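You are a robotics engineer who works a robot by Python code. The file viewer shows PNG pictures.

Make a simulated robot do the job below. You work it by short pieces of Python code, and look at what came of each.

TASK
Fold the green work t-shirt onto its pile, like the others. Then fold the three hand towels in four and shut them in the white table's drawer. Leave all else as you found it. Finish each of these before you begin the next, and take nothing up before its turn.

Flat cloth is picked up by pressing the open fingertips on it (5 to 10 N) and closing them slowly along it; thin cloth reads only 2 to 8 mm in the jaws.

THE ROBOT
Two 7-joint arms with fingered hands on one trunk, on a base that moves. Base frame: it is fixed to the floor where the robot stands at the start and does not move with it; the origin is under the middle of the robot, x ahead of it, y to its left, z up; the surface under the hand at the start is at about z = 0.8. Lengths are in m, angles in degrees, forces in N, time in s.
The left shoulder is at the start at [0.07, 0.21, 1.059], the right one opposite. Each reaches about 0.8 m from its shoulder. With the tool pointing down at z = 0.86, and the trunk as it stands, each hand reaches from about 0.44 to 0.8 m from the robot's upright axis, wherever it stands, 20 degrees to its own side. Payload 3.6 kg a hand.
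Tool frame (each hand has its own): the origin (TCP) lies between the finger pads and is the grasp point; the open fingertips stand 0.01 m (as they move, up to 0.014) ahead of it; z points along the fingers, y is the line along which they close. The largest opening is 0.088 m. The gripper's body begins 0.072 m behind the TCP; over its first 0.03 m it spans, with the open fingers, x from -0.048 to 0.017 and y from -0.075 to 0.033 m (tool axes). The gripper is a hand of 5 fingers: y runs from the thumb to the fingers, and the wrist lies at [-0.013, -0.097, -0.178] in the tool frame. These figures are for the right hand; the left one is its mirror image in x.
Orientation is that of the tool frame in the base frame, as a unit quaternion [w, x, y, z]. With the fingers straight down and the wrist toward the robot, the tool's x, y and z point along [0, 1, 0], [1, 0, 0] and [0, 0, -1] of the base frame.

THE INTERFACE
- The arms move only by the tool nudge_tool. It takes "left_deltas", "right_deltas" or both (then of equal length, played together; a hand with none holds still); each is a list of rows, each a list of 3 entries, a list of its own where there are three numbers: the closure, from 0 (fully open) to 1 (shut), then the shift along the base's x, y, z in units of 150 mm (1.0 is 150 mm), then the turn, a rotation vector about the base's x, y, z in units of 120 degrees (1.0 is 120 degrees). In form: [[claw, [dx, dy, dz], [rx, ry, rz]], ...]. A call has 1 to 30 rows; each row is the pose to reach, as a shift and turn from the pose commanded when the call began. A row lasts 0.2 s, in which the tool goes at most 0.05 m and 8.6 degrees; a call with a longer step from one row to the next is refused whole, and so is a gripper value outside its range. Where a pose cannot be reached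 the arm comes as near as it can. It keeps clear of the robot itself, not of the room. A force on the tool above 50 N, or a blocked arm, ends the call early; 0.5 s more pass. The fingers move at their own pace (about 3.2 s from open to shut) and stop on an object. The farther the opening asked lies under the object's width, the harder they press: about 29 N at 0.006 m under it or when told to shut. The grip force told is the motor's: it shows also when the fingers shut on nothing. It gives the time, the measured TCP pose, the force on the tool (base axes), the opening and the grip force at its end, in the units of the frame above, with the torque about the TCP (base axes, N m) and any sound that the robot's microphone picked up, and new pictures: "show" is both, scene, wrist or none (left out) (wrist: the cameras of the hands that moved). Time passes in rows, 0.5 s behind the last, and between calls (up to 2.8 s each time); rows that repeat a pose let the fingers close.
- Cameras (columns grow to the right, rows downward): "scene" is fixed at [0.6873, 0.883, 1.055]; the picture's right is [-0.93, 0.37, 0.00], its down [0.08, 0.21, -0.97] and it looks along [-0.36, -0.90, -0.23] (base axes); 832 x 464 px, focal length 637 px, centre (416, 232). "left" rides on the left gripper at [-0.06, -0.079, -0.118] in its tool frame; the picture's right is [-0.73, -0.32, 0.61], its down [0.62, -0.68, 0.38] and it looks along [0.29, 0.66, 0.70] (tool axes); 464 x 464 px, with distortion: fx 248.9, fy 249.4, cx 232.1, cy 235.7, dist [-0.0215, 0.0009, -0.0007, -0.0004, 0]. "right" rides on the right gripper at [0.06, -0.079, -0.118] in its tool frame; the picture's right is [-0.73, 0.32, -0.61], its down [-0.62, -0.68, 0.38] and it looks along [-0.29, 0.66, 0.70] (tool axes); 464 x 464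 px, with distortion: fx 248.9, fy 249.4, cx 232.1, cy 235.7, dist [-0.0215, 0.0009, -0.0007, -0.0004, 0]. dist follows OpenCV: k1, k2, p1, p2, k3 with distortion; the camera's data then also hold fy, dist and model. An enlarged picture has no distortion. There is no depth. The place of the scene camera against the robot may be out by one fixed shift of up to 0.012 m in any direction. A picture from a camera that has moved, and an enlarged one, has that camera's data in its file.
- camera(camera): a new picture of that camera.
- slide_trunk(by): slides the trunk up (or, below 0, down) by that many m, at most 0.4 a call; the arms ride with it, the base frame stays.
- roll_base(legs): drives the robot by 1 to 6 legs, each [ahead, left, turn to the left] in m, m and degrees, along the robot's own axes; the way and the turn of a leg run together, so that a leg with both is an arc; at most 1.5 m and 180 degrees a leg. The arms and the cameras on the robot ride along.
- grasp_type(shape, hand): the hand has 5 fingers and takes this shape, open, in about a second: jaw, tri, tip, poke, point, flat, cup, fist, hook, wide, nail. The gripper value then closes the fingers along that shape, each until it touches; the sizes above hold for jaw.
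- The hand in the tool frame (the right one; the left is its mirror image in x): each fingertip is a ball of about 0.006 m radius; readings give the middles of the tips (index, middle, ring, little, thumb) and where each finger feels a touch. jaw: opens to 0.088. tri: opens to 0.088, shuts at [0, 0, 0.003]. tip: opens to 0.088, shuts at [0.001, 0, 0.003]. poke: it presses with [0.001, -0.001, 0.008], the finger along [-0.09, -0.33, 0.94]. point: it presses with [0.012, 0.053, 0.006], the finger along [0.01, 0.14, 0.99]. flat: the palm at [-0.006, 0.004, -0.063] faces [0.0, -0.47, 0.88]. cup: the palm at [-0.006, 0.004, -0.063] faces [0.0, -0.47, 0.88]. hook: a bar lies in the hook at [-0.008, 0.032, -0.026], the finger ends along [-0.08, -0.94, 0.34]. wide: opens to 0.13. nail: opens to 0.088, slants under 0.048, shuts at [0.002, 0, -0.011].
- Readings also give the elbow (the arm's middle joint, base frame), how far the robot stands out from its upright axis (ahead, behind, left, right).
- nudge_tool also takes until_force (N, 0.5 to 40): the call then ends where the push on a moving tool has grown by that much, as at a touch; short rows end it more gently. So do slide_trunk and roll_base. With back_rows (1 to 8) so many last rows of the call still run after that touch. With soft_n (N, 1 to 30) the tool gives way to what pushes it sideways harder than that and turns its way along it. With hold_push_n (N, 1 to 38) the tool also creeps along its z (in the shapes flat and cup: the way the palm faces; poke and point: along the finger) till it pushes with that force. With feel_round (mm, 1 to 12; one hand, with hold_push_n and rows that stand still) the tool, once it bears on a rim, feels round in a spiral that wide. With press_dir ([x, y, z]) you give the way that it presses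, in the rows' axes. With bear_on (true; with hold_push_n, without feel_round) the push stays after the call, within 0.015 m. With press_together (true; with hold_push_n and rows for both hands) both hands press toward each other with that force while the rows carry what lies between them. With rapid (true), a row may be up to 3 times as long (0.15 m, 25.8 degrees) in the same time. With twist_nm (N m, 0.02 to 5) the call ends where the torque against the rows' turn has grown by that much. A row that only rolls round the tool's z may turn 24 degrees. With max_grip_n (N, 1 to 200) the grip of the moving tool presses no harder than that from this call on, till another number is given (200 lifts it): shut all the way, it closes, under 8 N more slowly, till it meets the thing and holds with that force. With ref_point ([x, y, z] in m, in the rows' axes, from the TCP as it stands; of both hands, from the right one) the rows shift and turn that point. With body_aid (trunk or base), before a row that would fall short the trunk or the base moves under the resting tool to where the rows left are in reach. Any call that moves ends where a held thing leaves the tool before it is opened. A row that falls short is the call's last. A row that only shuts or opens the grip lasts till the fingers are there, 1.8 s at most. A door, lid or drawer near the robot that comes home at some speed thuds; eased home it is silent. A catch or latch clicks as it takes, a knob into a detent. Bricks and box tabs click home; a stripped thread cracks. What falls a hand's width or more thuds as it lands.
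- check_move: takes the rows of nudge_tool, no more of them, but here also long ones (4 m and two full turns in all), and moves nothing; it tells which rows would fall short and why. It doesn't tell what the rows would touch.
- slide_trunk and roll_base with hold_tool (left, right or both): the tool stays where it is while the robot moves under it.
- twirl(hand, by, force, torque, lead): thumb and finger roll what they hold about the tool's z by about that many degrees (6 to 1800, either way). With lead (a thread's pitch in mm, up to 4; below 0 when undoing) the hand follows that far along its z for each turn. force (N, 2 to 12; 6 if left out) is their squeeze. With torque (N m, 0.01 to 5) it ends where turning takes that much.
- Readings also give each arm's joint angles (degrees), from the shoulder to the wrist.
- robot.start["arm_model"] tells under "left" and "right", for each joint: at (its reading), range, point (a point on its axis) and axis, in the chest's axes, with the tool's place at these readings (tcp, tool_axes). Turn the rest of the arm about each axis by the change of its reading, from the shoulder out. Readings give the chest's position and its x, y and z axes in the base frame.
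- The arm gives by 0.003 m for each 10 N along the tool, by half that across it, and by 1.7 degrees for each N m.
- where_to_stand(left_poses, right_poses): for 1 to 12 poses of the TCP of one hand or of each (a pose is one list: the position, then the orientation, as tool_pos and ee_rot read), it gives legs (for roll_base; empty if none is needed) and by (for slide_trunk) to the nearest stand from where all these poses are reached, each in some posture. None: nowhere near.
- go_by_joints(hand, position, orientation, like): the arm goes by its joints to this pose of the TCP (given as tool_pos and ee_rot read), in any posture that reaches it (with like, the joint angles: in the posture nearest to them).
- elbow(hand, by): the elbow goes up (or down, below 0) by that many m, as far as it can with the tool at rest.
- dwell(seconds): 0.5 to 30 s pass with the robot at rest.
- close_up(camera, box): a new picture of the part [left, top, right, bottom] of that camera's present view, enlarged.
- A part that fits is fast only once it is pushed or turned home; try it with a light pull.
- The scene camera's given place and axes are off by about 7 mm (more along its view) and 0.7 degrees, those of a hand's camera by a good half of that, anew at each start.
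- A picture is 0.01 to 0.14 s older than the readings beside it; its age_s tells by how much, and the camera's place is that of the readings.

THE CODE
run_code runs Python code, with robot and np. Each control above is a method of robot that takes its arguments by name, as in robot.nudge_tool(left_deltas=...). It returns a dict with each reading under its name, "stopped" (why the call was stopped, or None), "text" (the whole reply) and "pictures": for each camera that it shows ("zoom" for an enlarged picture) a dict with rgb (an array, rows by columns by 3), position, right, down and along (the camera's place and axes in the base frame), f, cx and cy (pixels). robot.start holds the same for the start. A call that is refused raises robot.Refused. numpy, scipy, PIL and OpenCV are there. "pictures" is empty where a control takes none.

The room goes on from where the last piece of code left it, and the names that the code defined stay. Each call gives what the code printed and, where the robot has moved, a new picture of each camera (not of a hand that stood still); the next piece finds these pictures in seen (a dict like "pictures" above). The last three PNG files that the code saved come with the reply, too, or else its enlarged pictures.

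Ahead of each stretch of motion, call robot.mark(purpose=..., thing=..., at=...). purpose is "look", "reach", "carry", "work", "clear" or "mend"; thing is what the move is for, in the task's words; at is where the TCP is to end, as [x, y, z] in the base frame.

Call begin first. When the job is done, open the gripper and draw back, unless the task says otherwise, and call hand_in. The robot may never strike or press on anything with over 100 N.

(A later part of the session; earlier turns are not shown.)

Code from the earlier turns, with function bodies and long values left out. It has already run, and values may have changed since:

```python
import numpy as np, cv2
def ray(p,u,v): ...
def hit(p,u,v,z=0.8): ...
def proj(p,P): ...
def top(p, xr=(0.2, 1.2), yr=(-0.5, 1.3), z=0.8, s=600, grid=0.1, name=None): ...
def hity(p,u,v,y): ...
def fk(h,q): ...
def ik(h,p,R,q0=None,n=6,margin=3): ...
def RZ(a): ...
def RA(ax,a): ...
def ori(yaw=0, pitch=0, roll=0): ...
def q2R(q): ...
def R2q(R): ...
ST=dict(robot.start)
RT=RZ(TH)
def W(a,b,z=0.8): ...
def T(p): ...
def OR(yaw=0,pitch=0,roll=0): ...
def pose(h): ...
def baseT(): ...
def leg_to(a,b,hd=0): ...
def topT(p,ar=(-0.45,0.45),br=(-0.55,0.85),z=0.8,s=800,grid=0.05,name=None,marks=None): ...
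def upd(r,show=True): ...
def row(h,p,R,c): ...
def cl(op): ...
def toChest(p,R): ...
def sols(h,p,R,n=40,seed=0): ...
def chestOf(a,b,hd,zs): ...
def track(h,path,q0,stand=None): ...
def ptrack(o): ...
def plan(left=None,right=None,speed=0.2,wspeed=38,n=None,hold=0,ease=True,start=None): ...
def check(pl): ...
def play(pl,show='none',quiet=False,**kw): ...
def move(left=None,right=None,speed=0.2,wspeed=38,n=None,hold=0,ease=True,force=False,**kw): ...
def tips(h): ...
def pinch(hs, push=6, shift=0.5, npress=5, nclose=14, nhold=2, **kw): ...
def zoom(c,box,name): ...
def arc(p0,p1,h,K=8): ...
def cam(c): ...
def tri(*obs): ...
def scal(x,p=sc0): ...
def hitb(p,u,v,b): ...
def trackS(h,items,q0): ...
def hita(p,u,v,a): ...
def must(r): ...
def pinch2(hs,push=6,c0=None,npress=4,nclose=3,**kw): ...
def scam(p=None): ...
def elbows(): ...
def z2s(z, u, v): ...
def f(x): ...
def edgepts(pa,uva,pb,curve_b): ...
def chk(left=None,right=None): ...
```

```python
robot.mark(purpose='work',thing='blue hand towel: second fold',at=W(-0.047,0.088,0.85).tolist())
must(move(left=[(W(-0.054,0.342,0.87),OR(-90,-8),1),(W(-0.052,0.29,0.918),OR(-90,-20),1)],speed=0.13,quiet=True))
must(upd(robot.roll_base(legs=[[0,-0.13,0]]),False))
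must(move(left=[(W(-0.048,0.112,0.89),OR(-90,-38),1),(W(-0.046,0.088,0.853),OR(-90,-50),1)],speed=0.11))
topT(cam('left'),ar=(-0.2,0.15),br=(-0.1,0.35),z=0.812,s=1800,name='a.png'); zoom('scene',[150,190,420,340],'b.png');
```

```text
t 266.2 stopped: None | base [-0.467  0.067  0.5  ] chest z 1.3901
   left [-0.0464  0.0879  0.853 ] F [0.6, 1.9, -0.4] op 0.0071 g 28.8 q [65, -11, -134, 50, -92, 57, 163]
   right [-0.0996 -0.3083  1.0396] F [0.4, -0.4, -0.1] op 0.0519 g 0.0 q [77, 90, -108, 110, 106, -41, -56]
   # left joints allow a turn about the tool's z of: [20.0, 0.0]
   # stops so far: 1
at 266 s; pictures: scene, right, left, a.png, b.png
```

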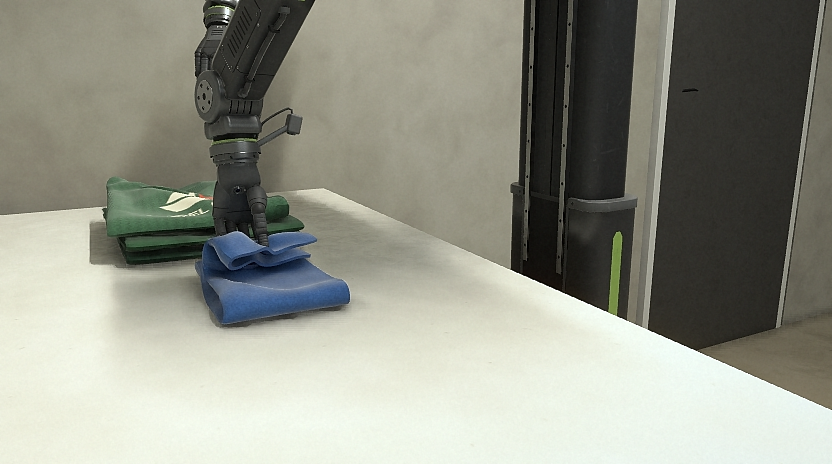

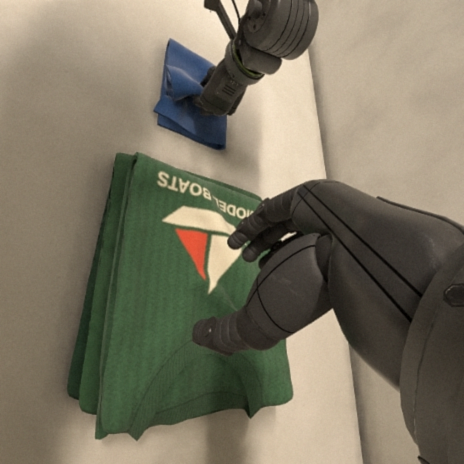

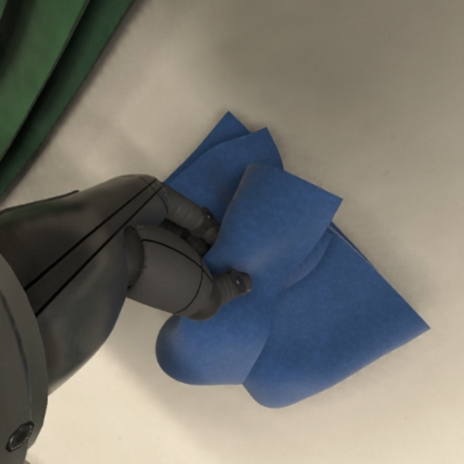

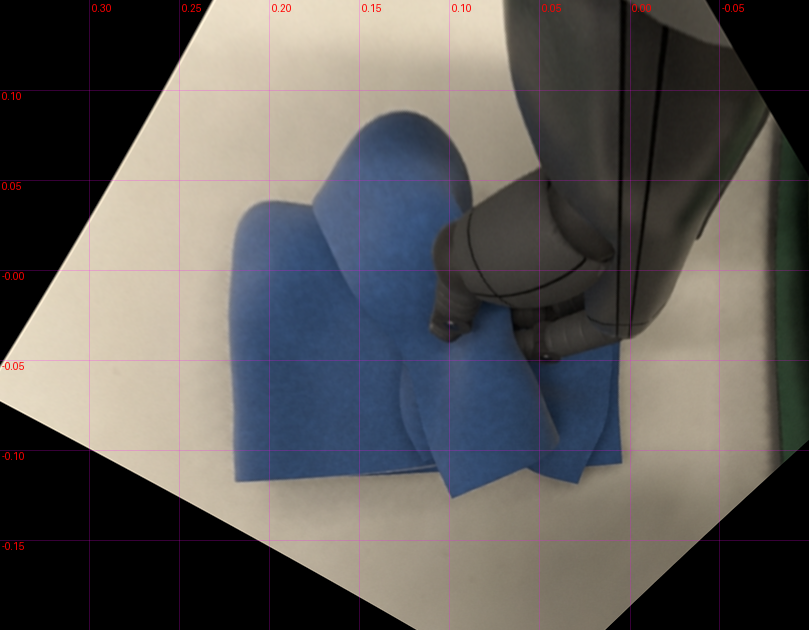

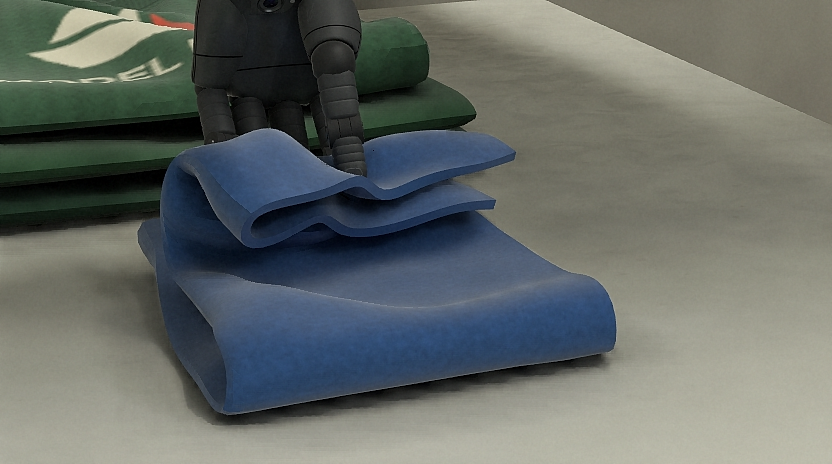

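```python
robot.mark(purpose='clear',thing='blue hand towel after the second fold',at=W(-0.05,0.02,0.95).tolist())
must(move(left=[(W(-0.046,0.082,0.856),OR(-90,-48),0.55)],n=2,ease=False,quiet=True))
zoom('scene',[150,190,420,340],'a.png')
r=must(move(left=[(W(-0.046,0.045,0.856),OR(-90,-38),0.55),(W(-0.047,0.012,0.865),OR(-90,-24),0.55),(W(-0.055,0.012,0.91),OR(-88,-14),0.55),(W(-0.08,0.07,0.96),OR(-80,-8),0.5)],speed=0.11))
zoom('scene',[150,190,420,340],'b.png'); topT(cam('right'),ar=(-0.2,0.15),br=(-0.1,0.35),z=0.82,s=1800,name='c.png');
```

```text
t 269.9 stopped: None | base [-0.467  0.067  0.5  ] chest z 1.3909
   left [-0.08    0.0709  0.9605] F [-0.3, 0.7, 0.1] op 0.0428 g 0.1 q [51, 31, -87, 103, -124, 52, 173]
   right [-0.0996 -0.3082  1.0396] F [0.3, -1.0, 0.1] op 0.0519 g 0.0 q [77, 90, -108, 110, 106, -41, -56]
   # left joints allow a turn about the tool's z of: [120.0, 0.0]
   # stops so far: 1
at 270 s; pictures: scene, left, a.png, b.png, c.png
```

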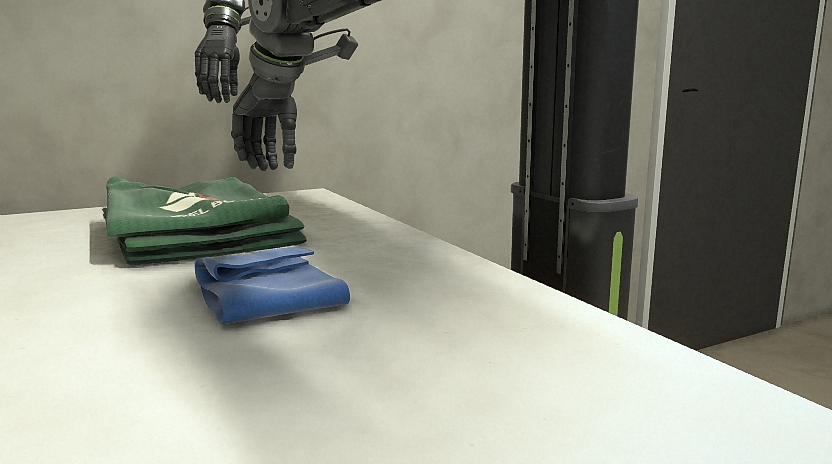

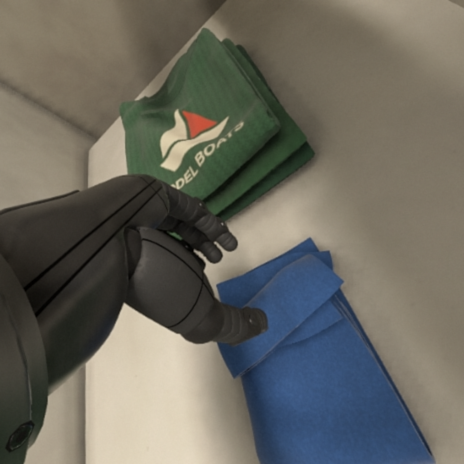

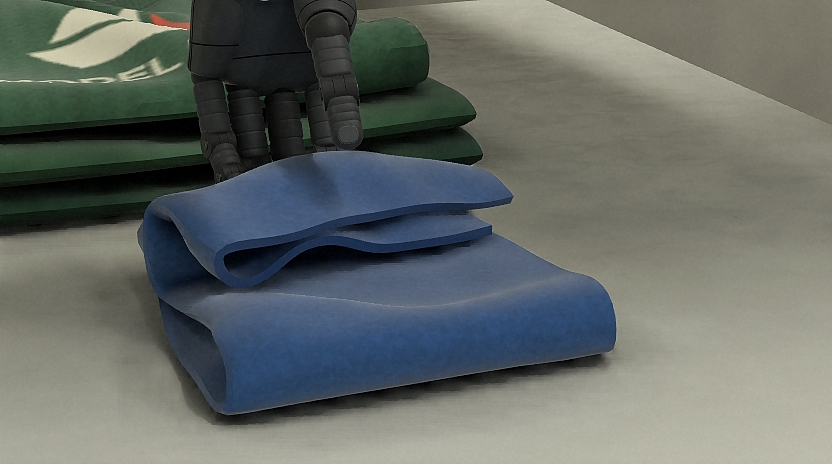

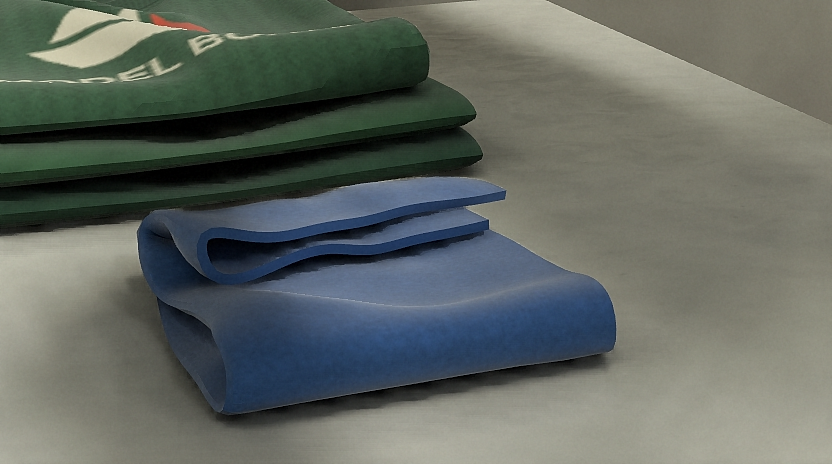

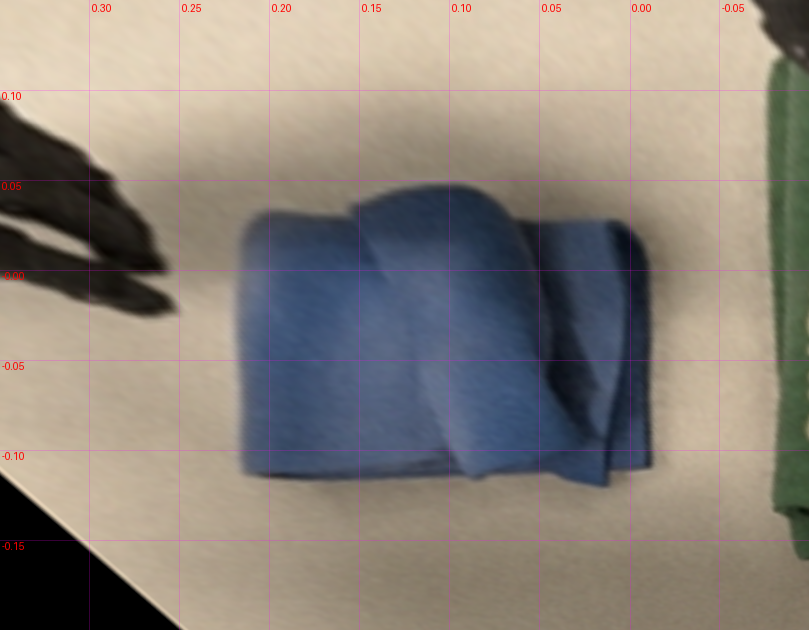

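```python
robot.mark(purpose='clear',thing='blue hand towel',at=W(-0.07,0.36,1.05).tolist())
must(upd(robot.go_by_joints(hand='left',position=W(-0.07,0.36,1.05).tolist(),orientation=R2q(OR(-40,0)),like=[55,70,-80,120,65,-45,10])))
def tipTCP(ptip,R,y=0.046,z=0.003): return np.array(ptip)-R@np.array([0,y,z])
Rs=OR(90,-28)
robot.mark(purpose='work',thing='blue hand towel: turn its last end flat',at=W(-0.05,-0.02,0.87).tolist())
way=[(W(-0.06,-0.02,0.98),OR(82,-20),0.15),(tipTCP(W(-0.05,0.15,0.88),Rs),Rs,0.09),(tipTCP(W(-0.05,0.15,0.833),Rs),Rs,0.09)]
must(move(right=way,speed=0.22))
zoom('scene',[150,190,420,340],'a.png');
```

```text
t 274.4 stopped: None | base [-0.467  0.067  0.5  ] chest z 1.3906
   left [-0.0698  0.3595  1.05  ] F [-0.4, 1.2, -0.2] op 0.043 g 0.1 q [40, 84, -71, 122, 68, -30, 1]
   right [-0.0996 -0.3073  1.0399] F [-0.1, -0.3, 0.4] op 0.0519 g 0.1 q [77, 90, -108, 109, 106, -41, -56]
   # stops so far: 1
t 278.0 stopped: None | base [-0.467  0.067  0.5  ] chest z 1.3904
   left [-0.0699  0.3609  1.0496] F [-0.5, 0.6, 0.1] op 0.043 g 0.0 q [40, 84, -71, 122, 68, -30, 2]
   right [-0.0497  0.1124  0.8569] F [-0.2, -0.6, 1.9] op 0.0796 g 0.1 q [58, 0, -111, 60, 73, -50, -20]
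   # right joints allow a turn about the tool's z of: [90.0, -30.0]
   # stops so far: 1
at 278 s; pictures: scene, right, left, a.png
```

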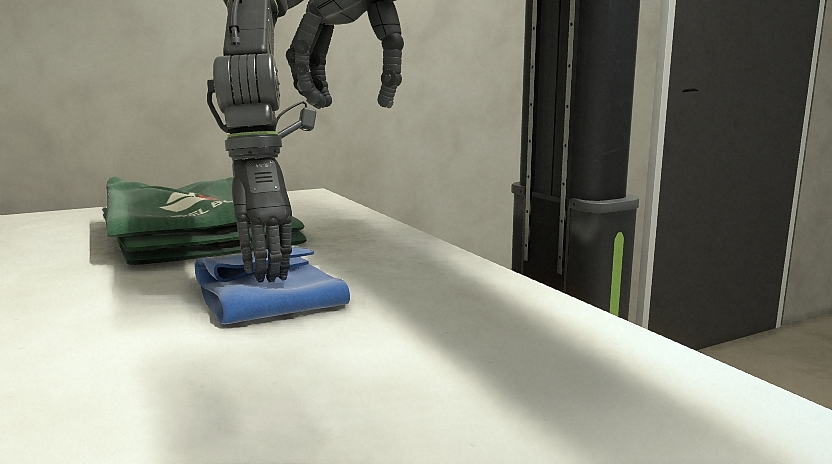

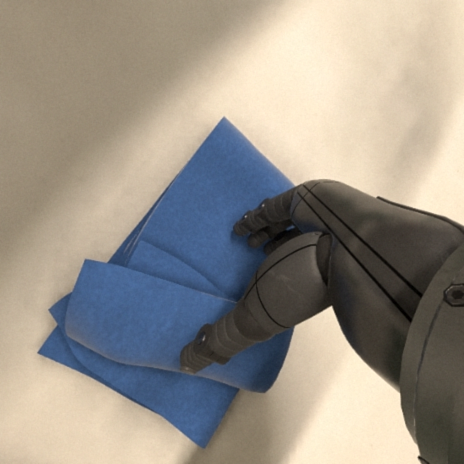

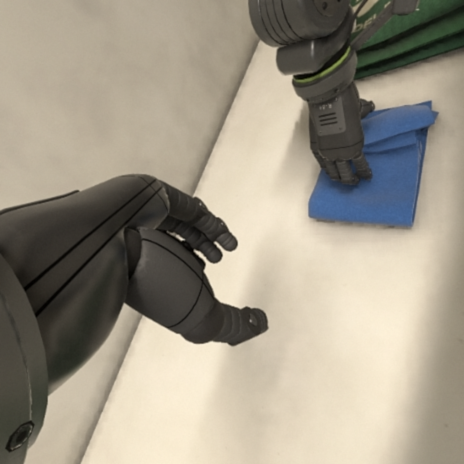

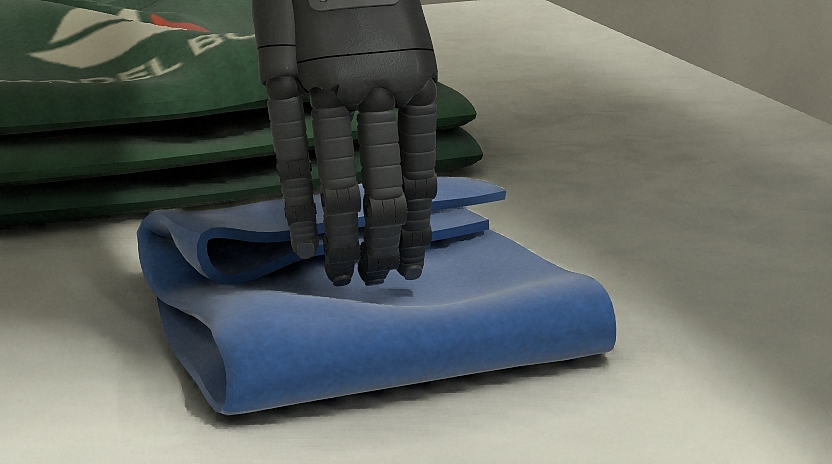

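```python
way=[(tipTCP(W(-0.05,b,z),Rs),Rs,0.09) for b,z in [(0.138,0.826),(0.105,0.825),(0.08,0.836),(0.055,0.848),(0.028,0.848),(0.015,0.88)]]+[(W(-0.07,-0.02,0.97),OR(82,-18),0.2)]
must(move(right=way,speed=0.08))
zoom('scene',[150,190,420,340],'a.png'); topT(cam('right'),ar=(-0.2,0.15),br=(-0.1,0.35),z=0.82,s=1800,name='c.png');
```

```text
t 282.8 stopped: None | base [-0.467  0.067  0.5  ] chest z 1.3901
   left [-0.0699  0.3606  1.0497] F [-0.5, 0.8, 0.0] op 0.043 g 0.1 q [40, 84, -71, 122, 68, -30, 1]
   right [-0.0701 -0.0212  0.9701] F [0.3, -0.6, 0.4] op 0.0707 g 0.0 q [71, 38, -108, 106, 68, -48, -8]
   # right joints allow a turn about the tool's z of: [60.0, -100.0]
   # stops so far: 1
at 283 s; pictures: scene, right, a.png, c.png
```

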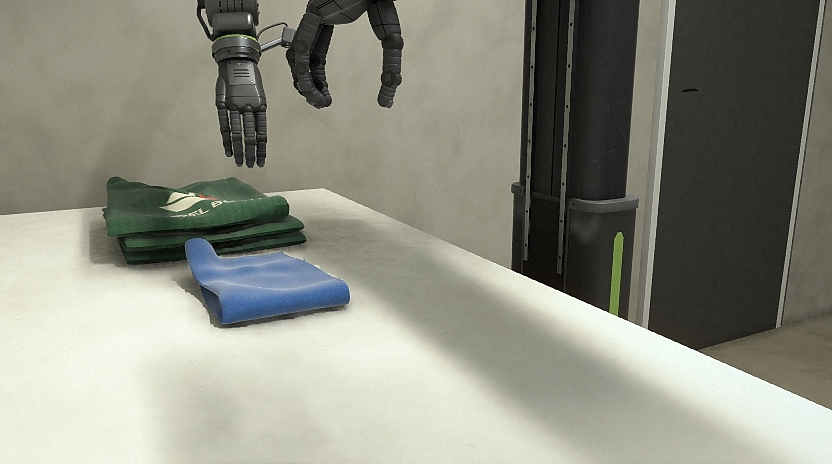

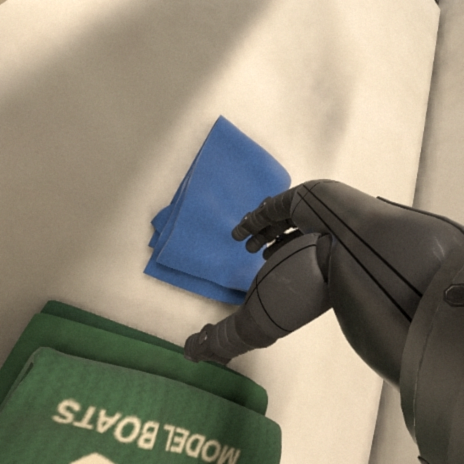

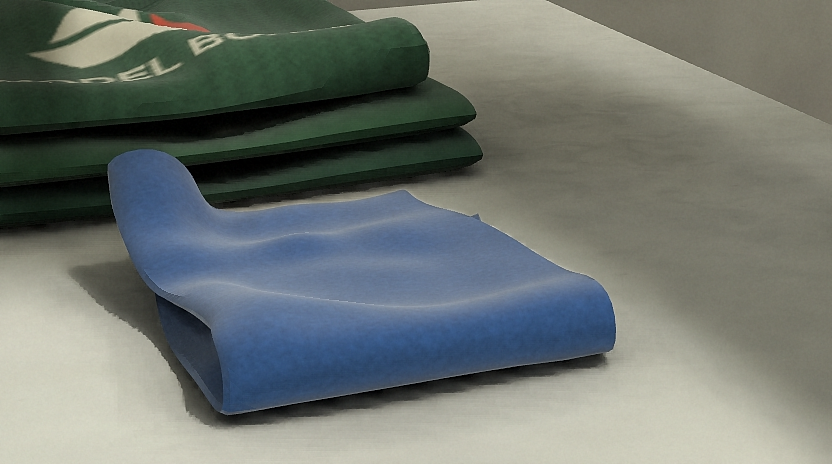

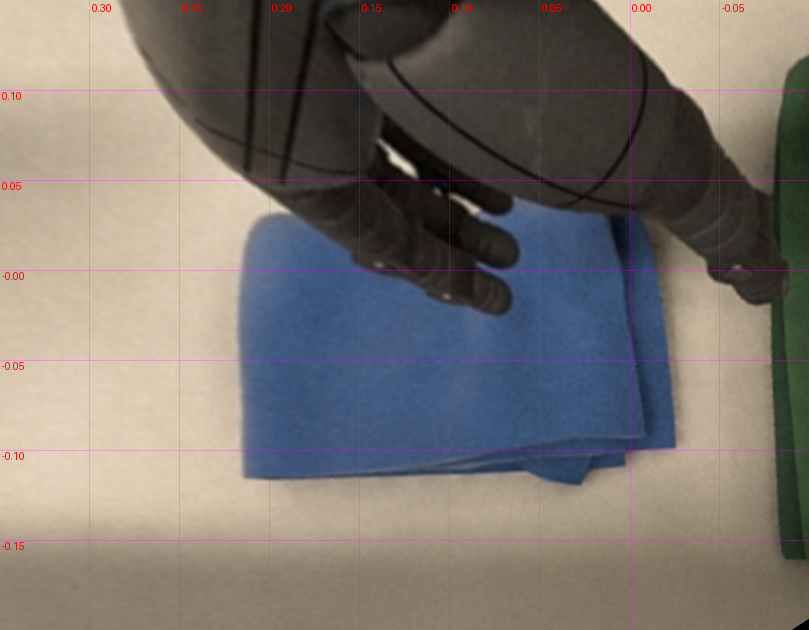

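```python
robot.mark(purpose='reach',thing='orange hand towel, a free corner',at=W(-0.09,0.89,0.82).tolist())
must(upd(robot.roll_base(legs=[leg_to(-0.54,0.85)])))
topT(cam('right'),ar=(-0.35,0.1),br=(0.7,1.3),z=0.805,s=1500,name='a.png');topT(cam('left'),ar=(-0.35,0.1),br=(0.7,1.3),z=0.805,s=1500,name='b.png');
```

```text
t 288.0 stopped: None | base [-0.539  0.866 -0.6  ] chest z 1.3901
   left [-0.1347  1.1526  1.0494] F [-0.5, 0.9, 0.2] op 0.043 g 0.1 q [40, 84, -71, 122, 68, -30, 1]
   right [-0.1424  0.7705  0.9699] F [0.3, -0.6, 0.4] op 0.0707 g 0.0 q [71, 38, -108, 106, 68, -48, -7]
   # stops so far: 1
at 288 s; pictures: scene, right, left, a.png, b.png
```

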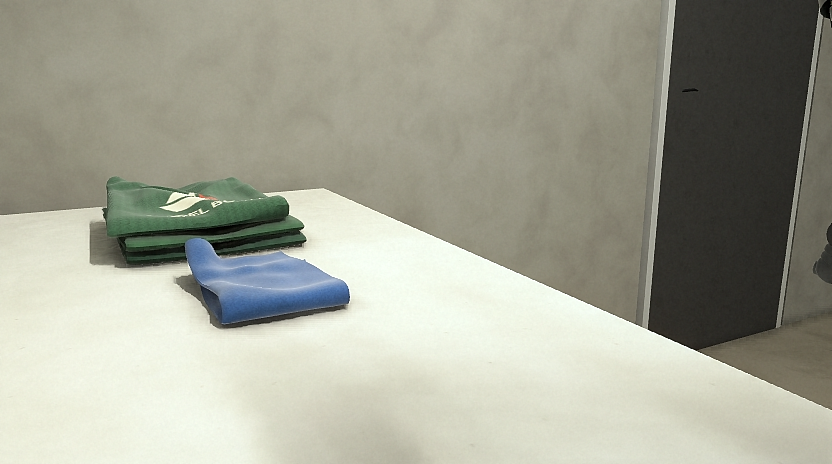

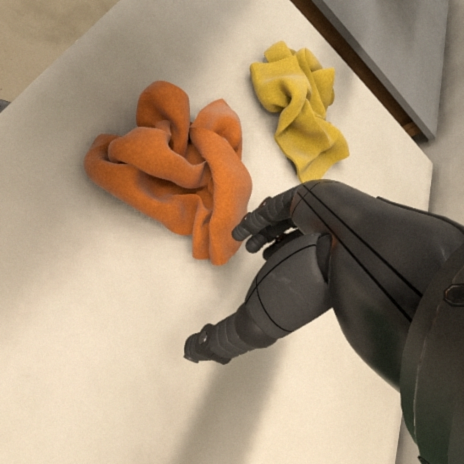

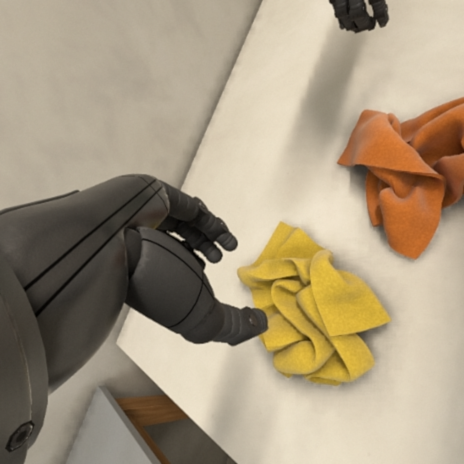

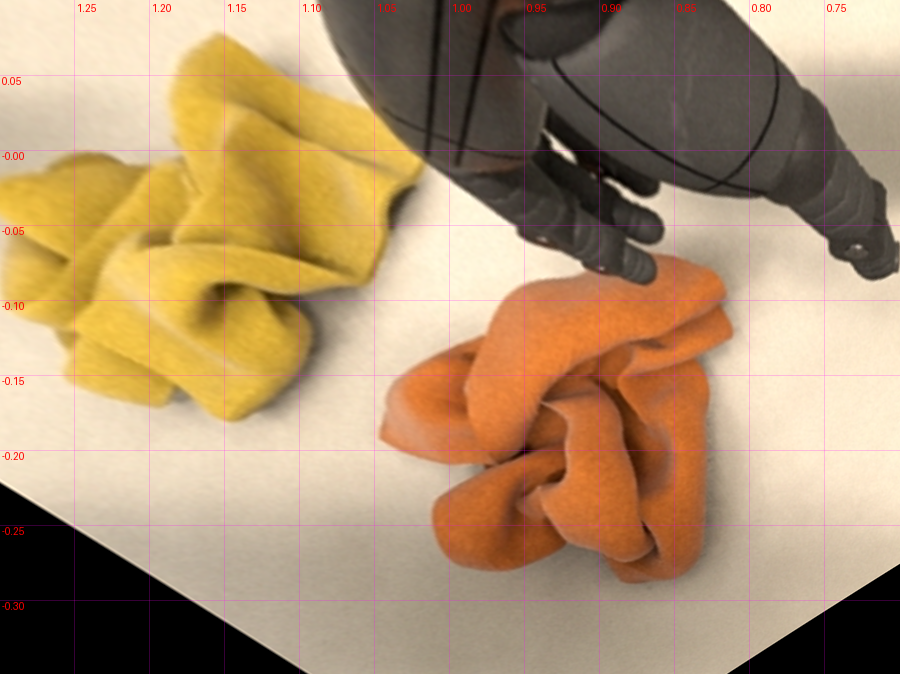

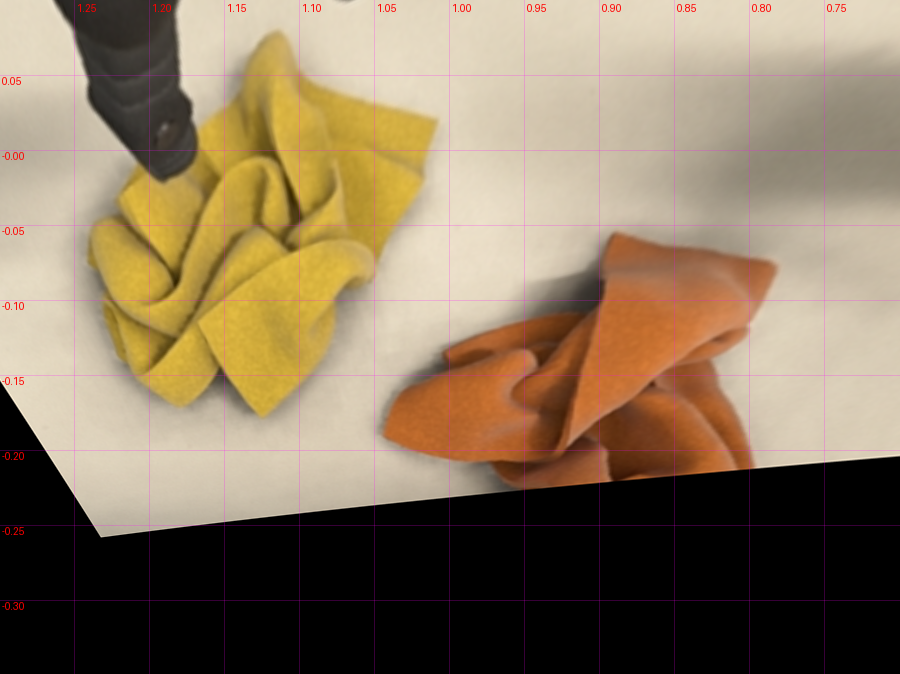

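```python
zl=zoom('left',[314,105,464,270],'a.png'); zr=zoom('right',[75,70,275,270],'b.png'); zy=zoom('left',[225,210,405,390],'c.png')
```

```text
at 288 s; pictures: a.png, b.png, c.png
```

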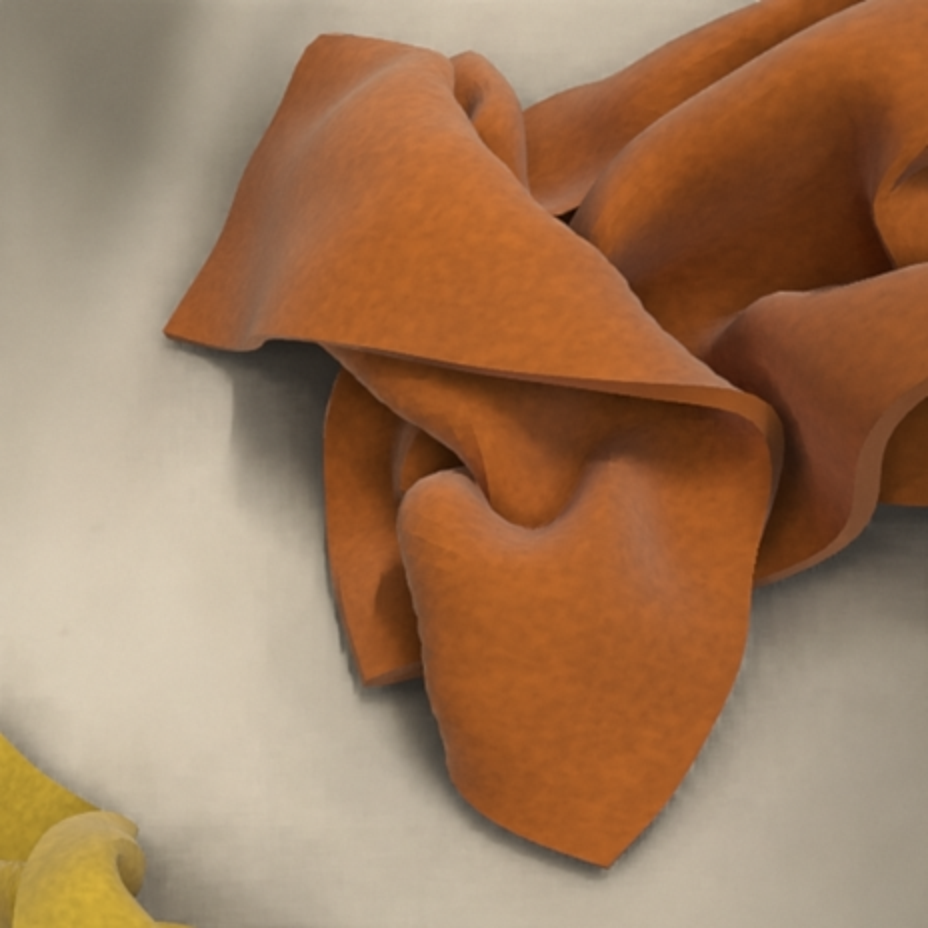

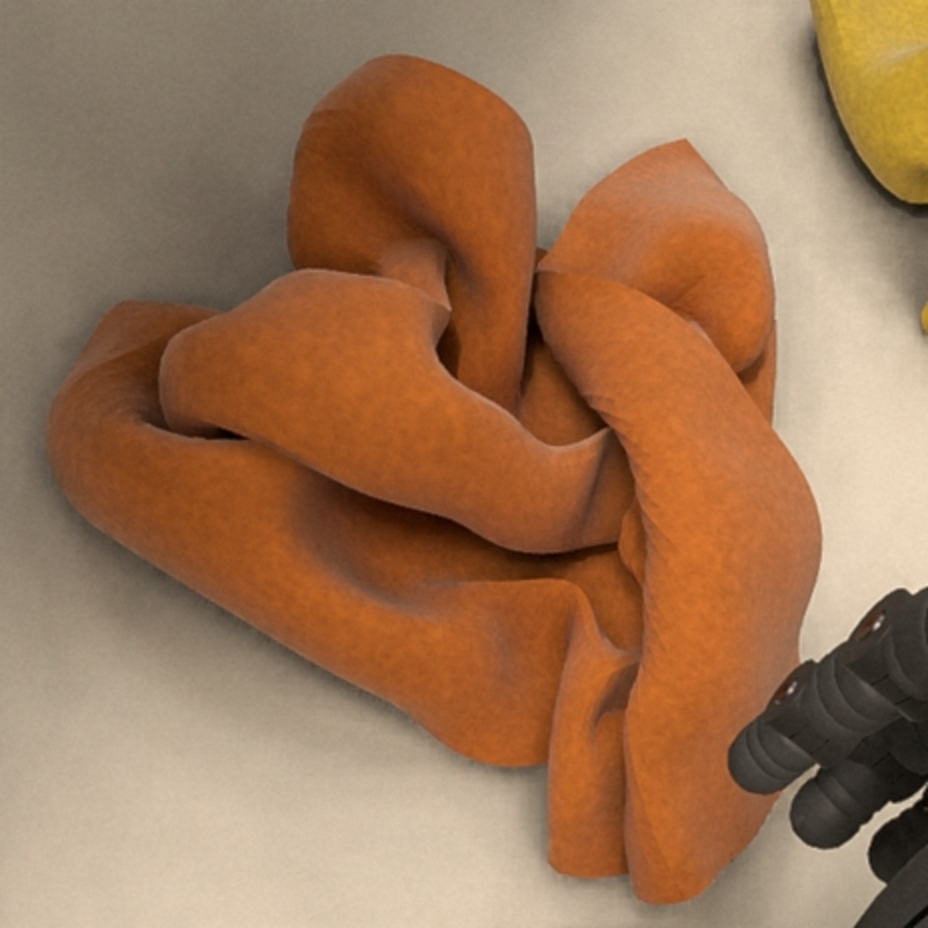

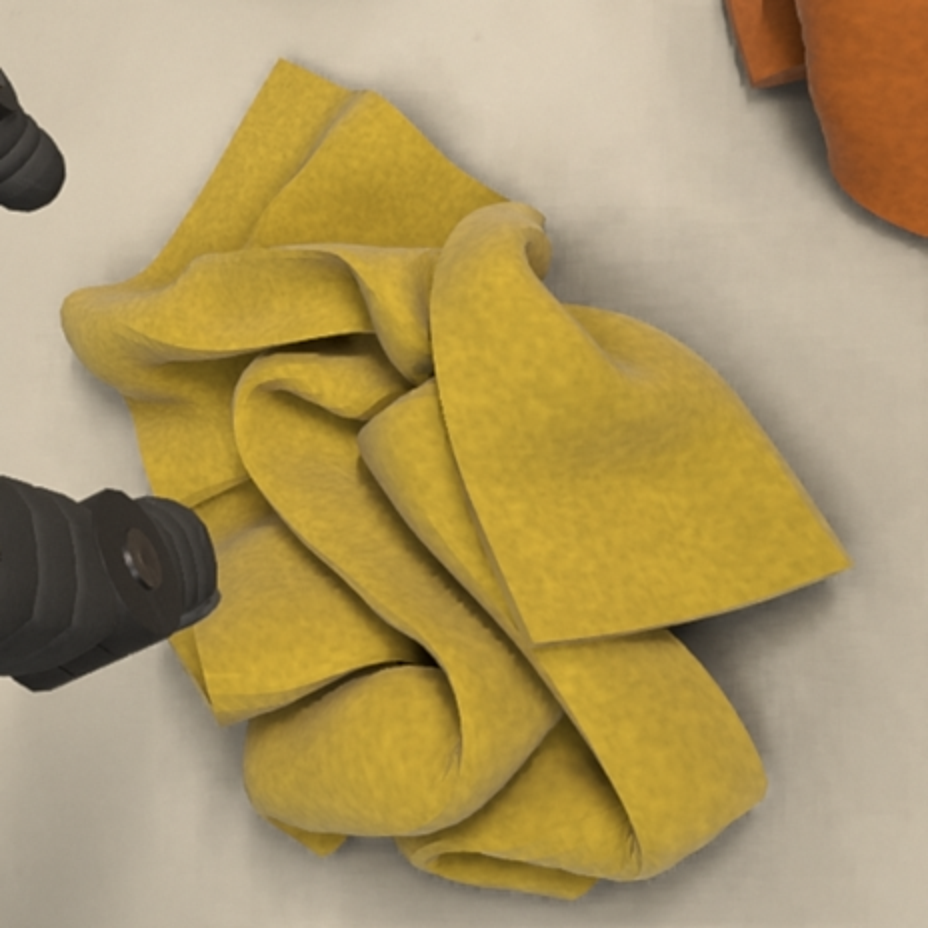

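```python
robot.mark(purpose='reach',thing='orange hand towel, its top corner',at=W(-0.072,0.885,0.815).tolist())
must(upd(robot.slide_trunk(by=-0.14,hold_tool='both'),False))
must(upd(robot.roll_base(legs=[leg_to(-0.485,0.895)]),False))
r=must(move(right=[(W(-0.075,0.86,0.91),OR(98,-6),0.55),(W(-0.074,0.884,0.865),OR(108,0),0.85)],speed=0.15))
topT(cam('right'),ar=(-0.2,0.05),br=(0.76,1.04),z=0.805,s=2500,name='a.png',marks=list(tips('right')))
topT(cam('left'),ar=(-0.2,0.05),br=(0.76,1.04),z=0.805,s=2500,name='b.png',marks=list(tips('right')));
```

```text
t 295.0 stopped: None | base [-0.486  0.891  0.   ] chest z 1.2527
   left [-0.0837  1.1856  1.0497] F [-0.3, 1.0, 0.2] op 0.043 g 0.1 q [52, 93, -58, 131, 89, -47, -3]
   right [-0.0738  0.8849  0.865 ] F [0.4, -0.3, -0.3] op 0.0131 g 0.1 q [66, 31, -96, 95, 98, -48, -56]
   # right joints allow a turn about the tool's z of: [100.0, -140.0]
   # stops so far: 1
at 295 s; pictures: scene, right, left, a.png, b.png
```

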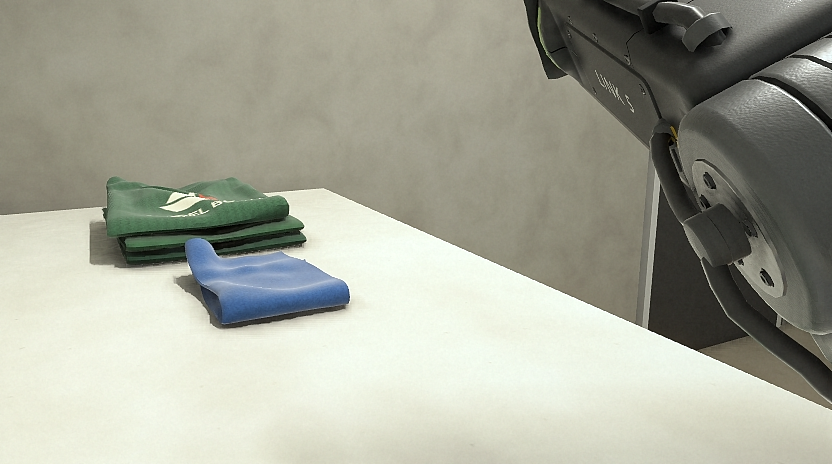

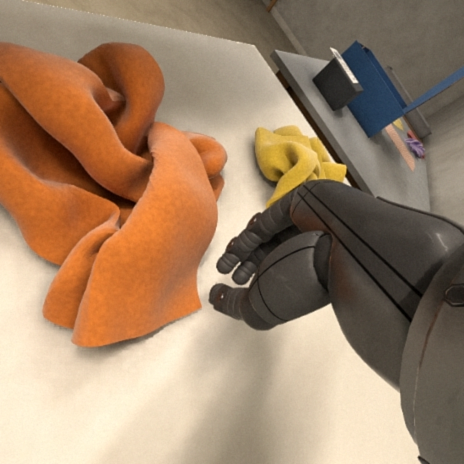

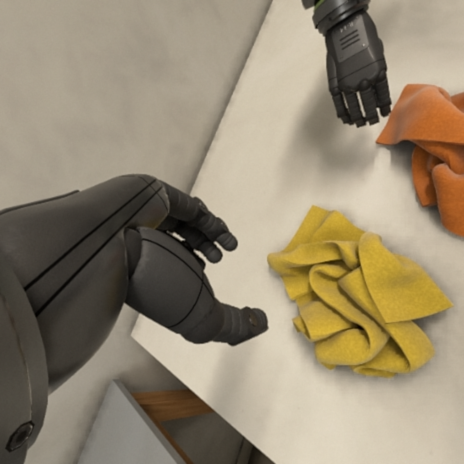

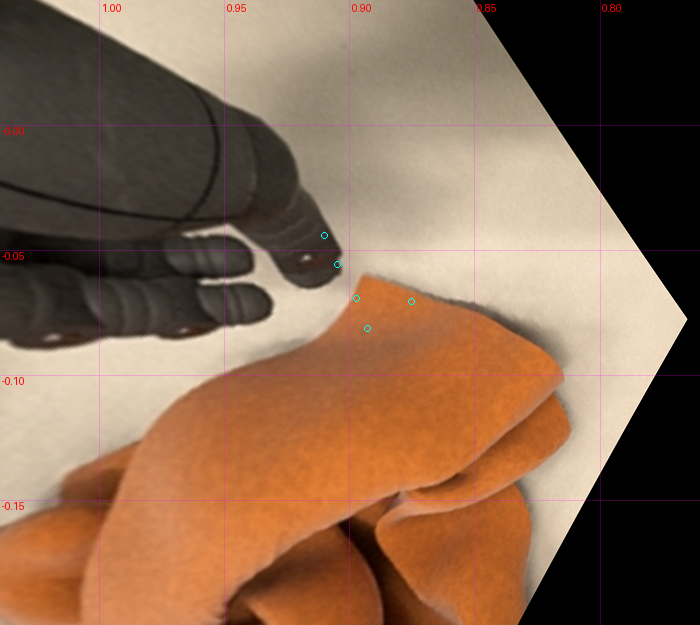

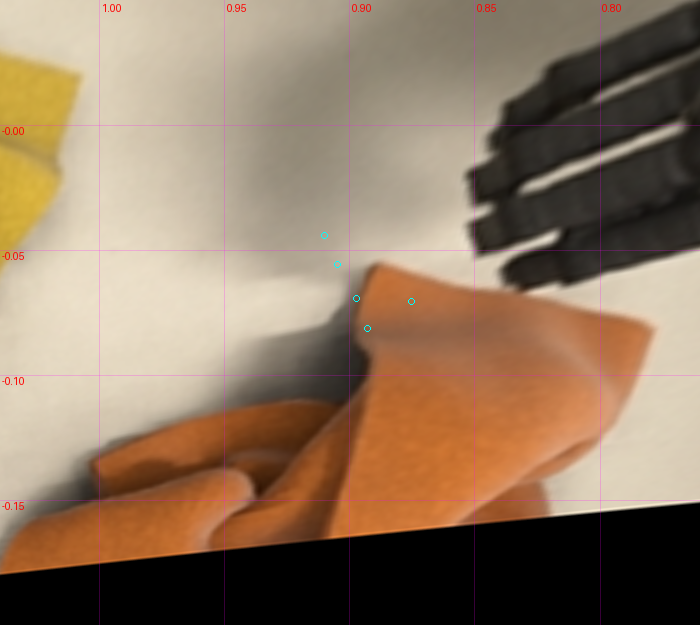

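```python
must(move(right=[(W(-0.077,0.879,0.815),OR(108,0),0.85)],n=4,quiet=True))
robot.mark(purpose='work',thing='orange hand towel: draw its corner out flat',at=W(0.0,0.895,0.812).tolist())
p,R=pose('right'); d=RT@np.array([0.078,0.016,0])
must(play({'right':[(p,R,0.85)]*3+[(p+d*k/7,R,0.85) for k in range(1,8)]},hold_push_n=4))
must(move(right=[(W(-0.002,0.894,0.84),OR(108),0.7),(W(-0.02,0.885,0.86),OR(108),0.27)],speed=0.12))
topT(cam('right'),ar=(-0.15,0.1),br=(0.76,1.04),z=0.804,s=2500,name='a.png',marks=list(tips('right')))
zoom('left',[284,40,464,220],'b.png');
```

```text
t 299.1 stopped: None | base [-0.486  0.891  0.   ] chest z 1.2524
   left [-0.0839  1.1856  1.0497] F [0.1, 0.7, -0.1] op 0.043 g 0.0 q [52, 93, -58, 131, 89, -47, -3]
   right [2.000e-04 8.946e-01 8.133e-01] F [-1.1, -0.1, 3.7] op 0.0114 g 0.0 q [60, 18, -90, 64, 107, -55, -77]
   # right joints allow a turn about the tool's z of: [30.0, -40.0]
   # stops so far: 1
t 301.4 stopped: None | base [-0.486  0.891  0.   ] chest z 1.2528
   left [-0.0836  1.1858  1.0496] F [0.0, 0.9, 0.4] op 0.043 g 0.0 q [52, 93, -58, 131, 89, -47, -3]
   right [-0.0188  0.8853  0.8587] F [0.2, 0.0, 0.0] op 0.0636 g 0.0 q [65, 26, -92, 79, 105, -54, -67]
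   # right joints allow a turn about the tool's z of: [110.0, -70.0]
   # stops so far: 1
at 301 s; pictures: scene, right, a.png, b.png
```

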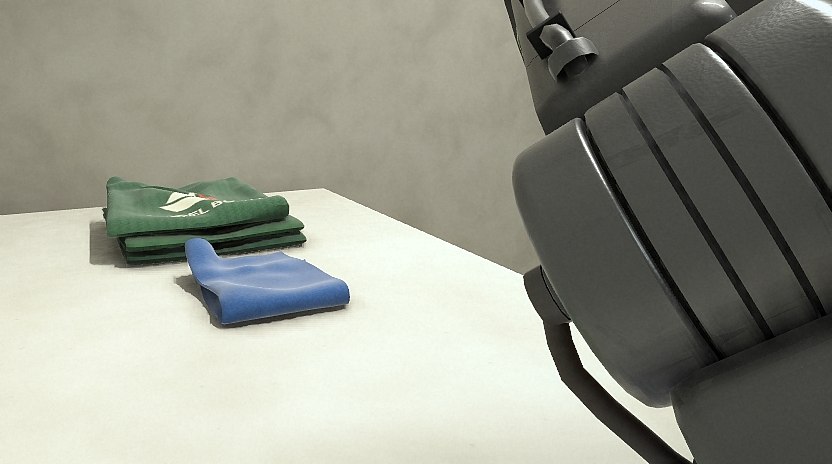

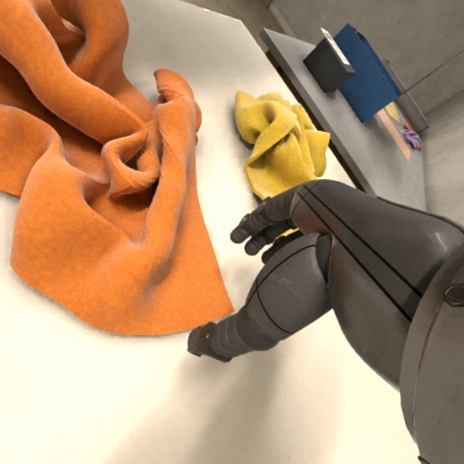

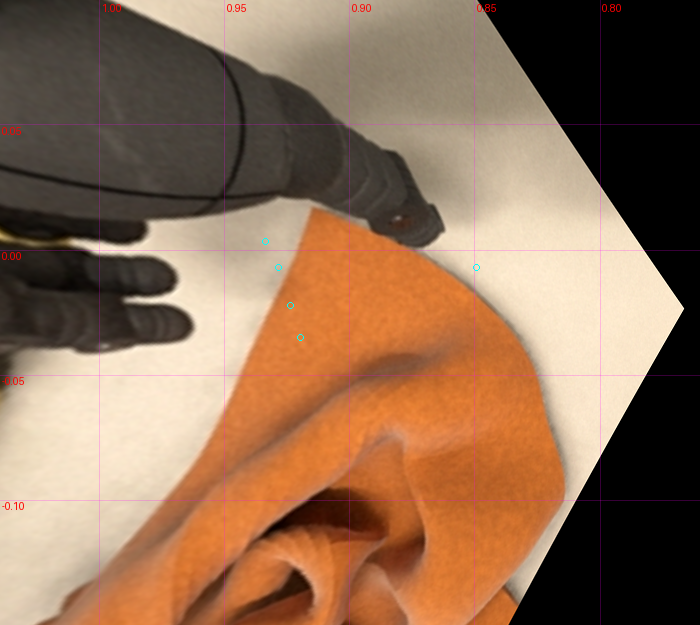

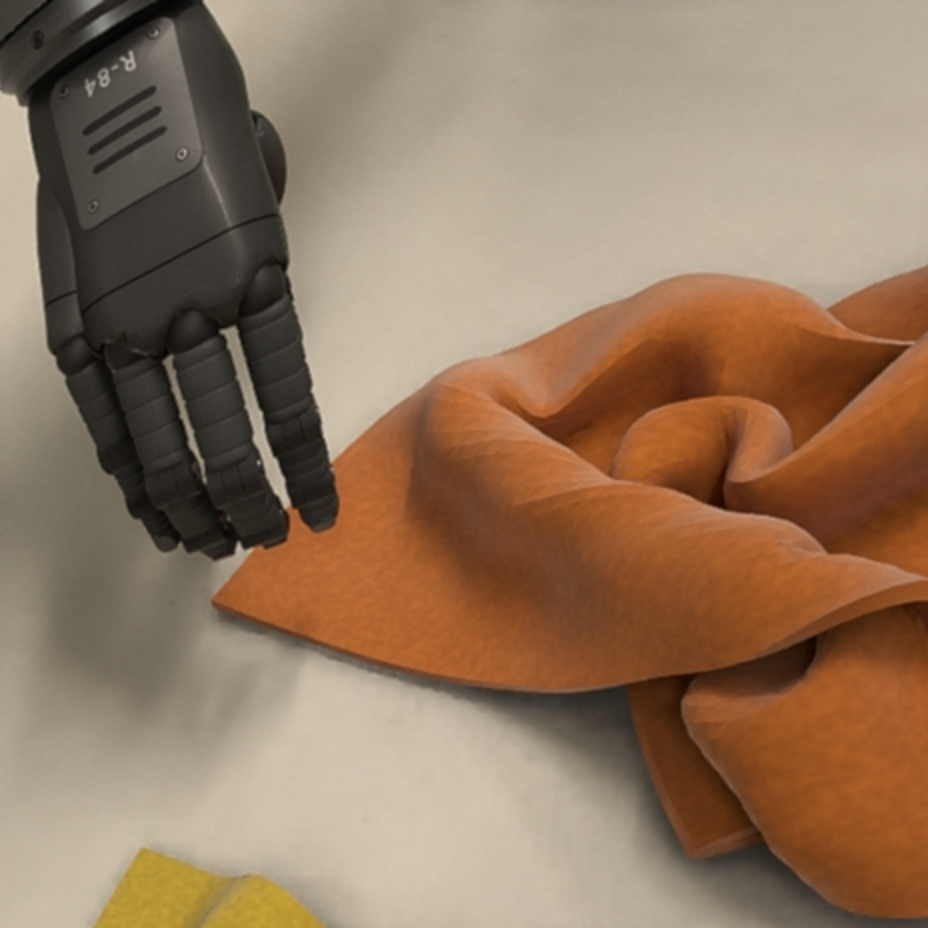

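```python
must(move(right=[(W(-0.027,0.895,0.816),OR(104),0.25)],n=4,quiet=True))
robot.mark(purpose='work',thing='orange hand towel: pinch its corner',at=W(-0.027,0.895,0.811).tolist())
r=pinch(['right'],push=9,shift=0.0,npress=5,nclose=13,nhold=3)
print(ST['right_fingertips'])
zoom('right',[110,150,340,380],'a.png'); zoom('left',[310,80,440,210],'b.png');
```

```text
t 309.9 stopped: None | base [-0.486  0.891  0.   ] chest z 1.2528
   left [-0.0843  1.1856  1.0499] F [-0.1, 0.8, 0.3] op 0.043 g 0.0 q [52, 93, -58, 130, 89, -47, -3]
   right [-0.0281  0.8957  0.8106] F [-1.2, -0.8, 9.5] op 0.0099 g 29.1 q [59, 23, -92, 74, 102, -49, -67]
   # right joints allow a turn about the tool's z of: [20.0, -60.0]
   # stops so far: 1
[[0.001, 0.0124, 0.0021], [-0.01, 0.0102, 0.0022], [-0.0231, 0.008, 0.0009], [-0.0359, 0.0096, -0.0097], [0.0, -0.0031, 0.0002]]
at 310 s; pictures: scene, right, a.png, b.png
```

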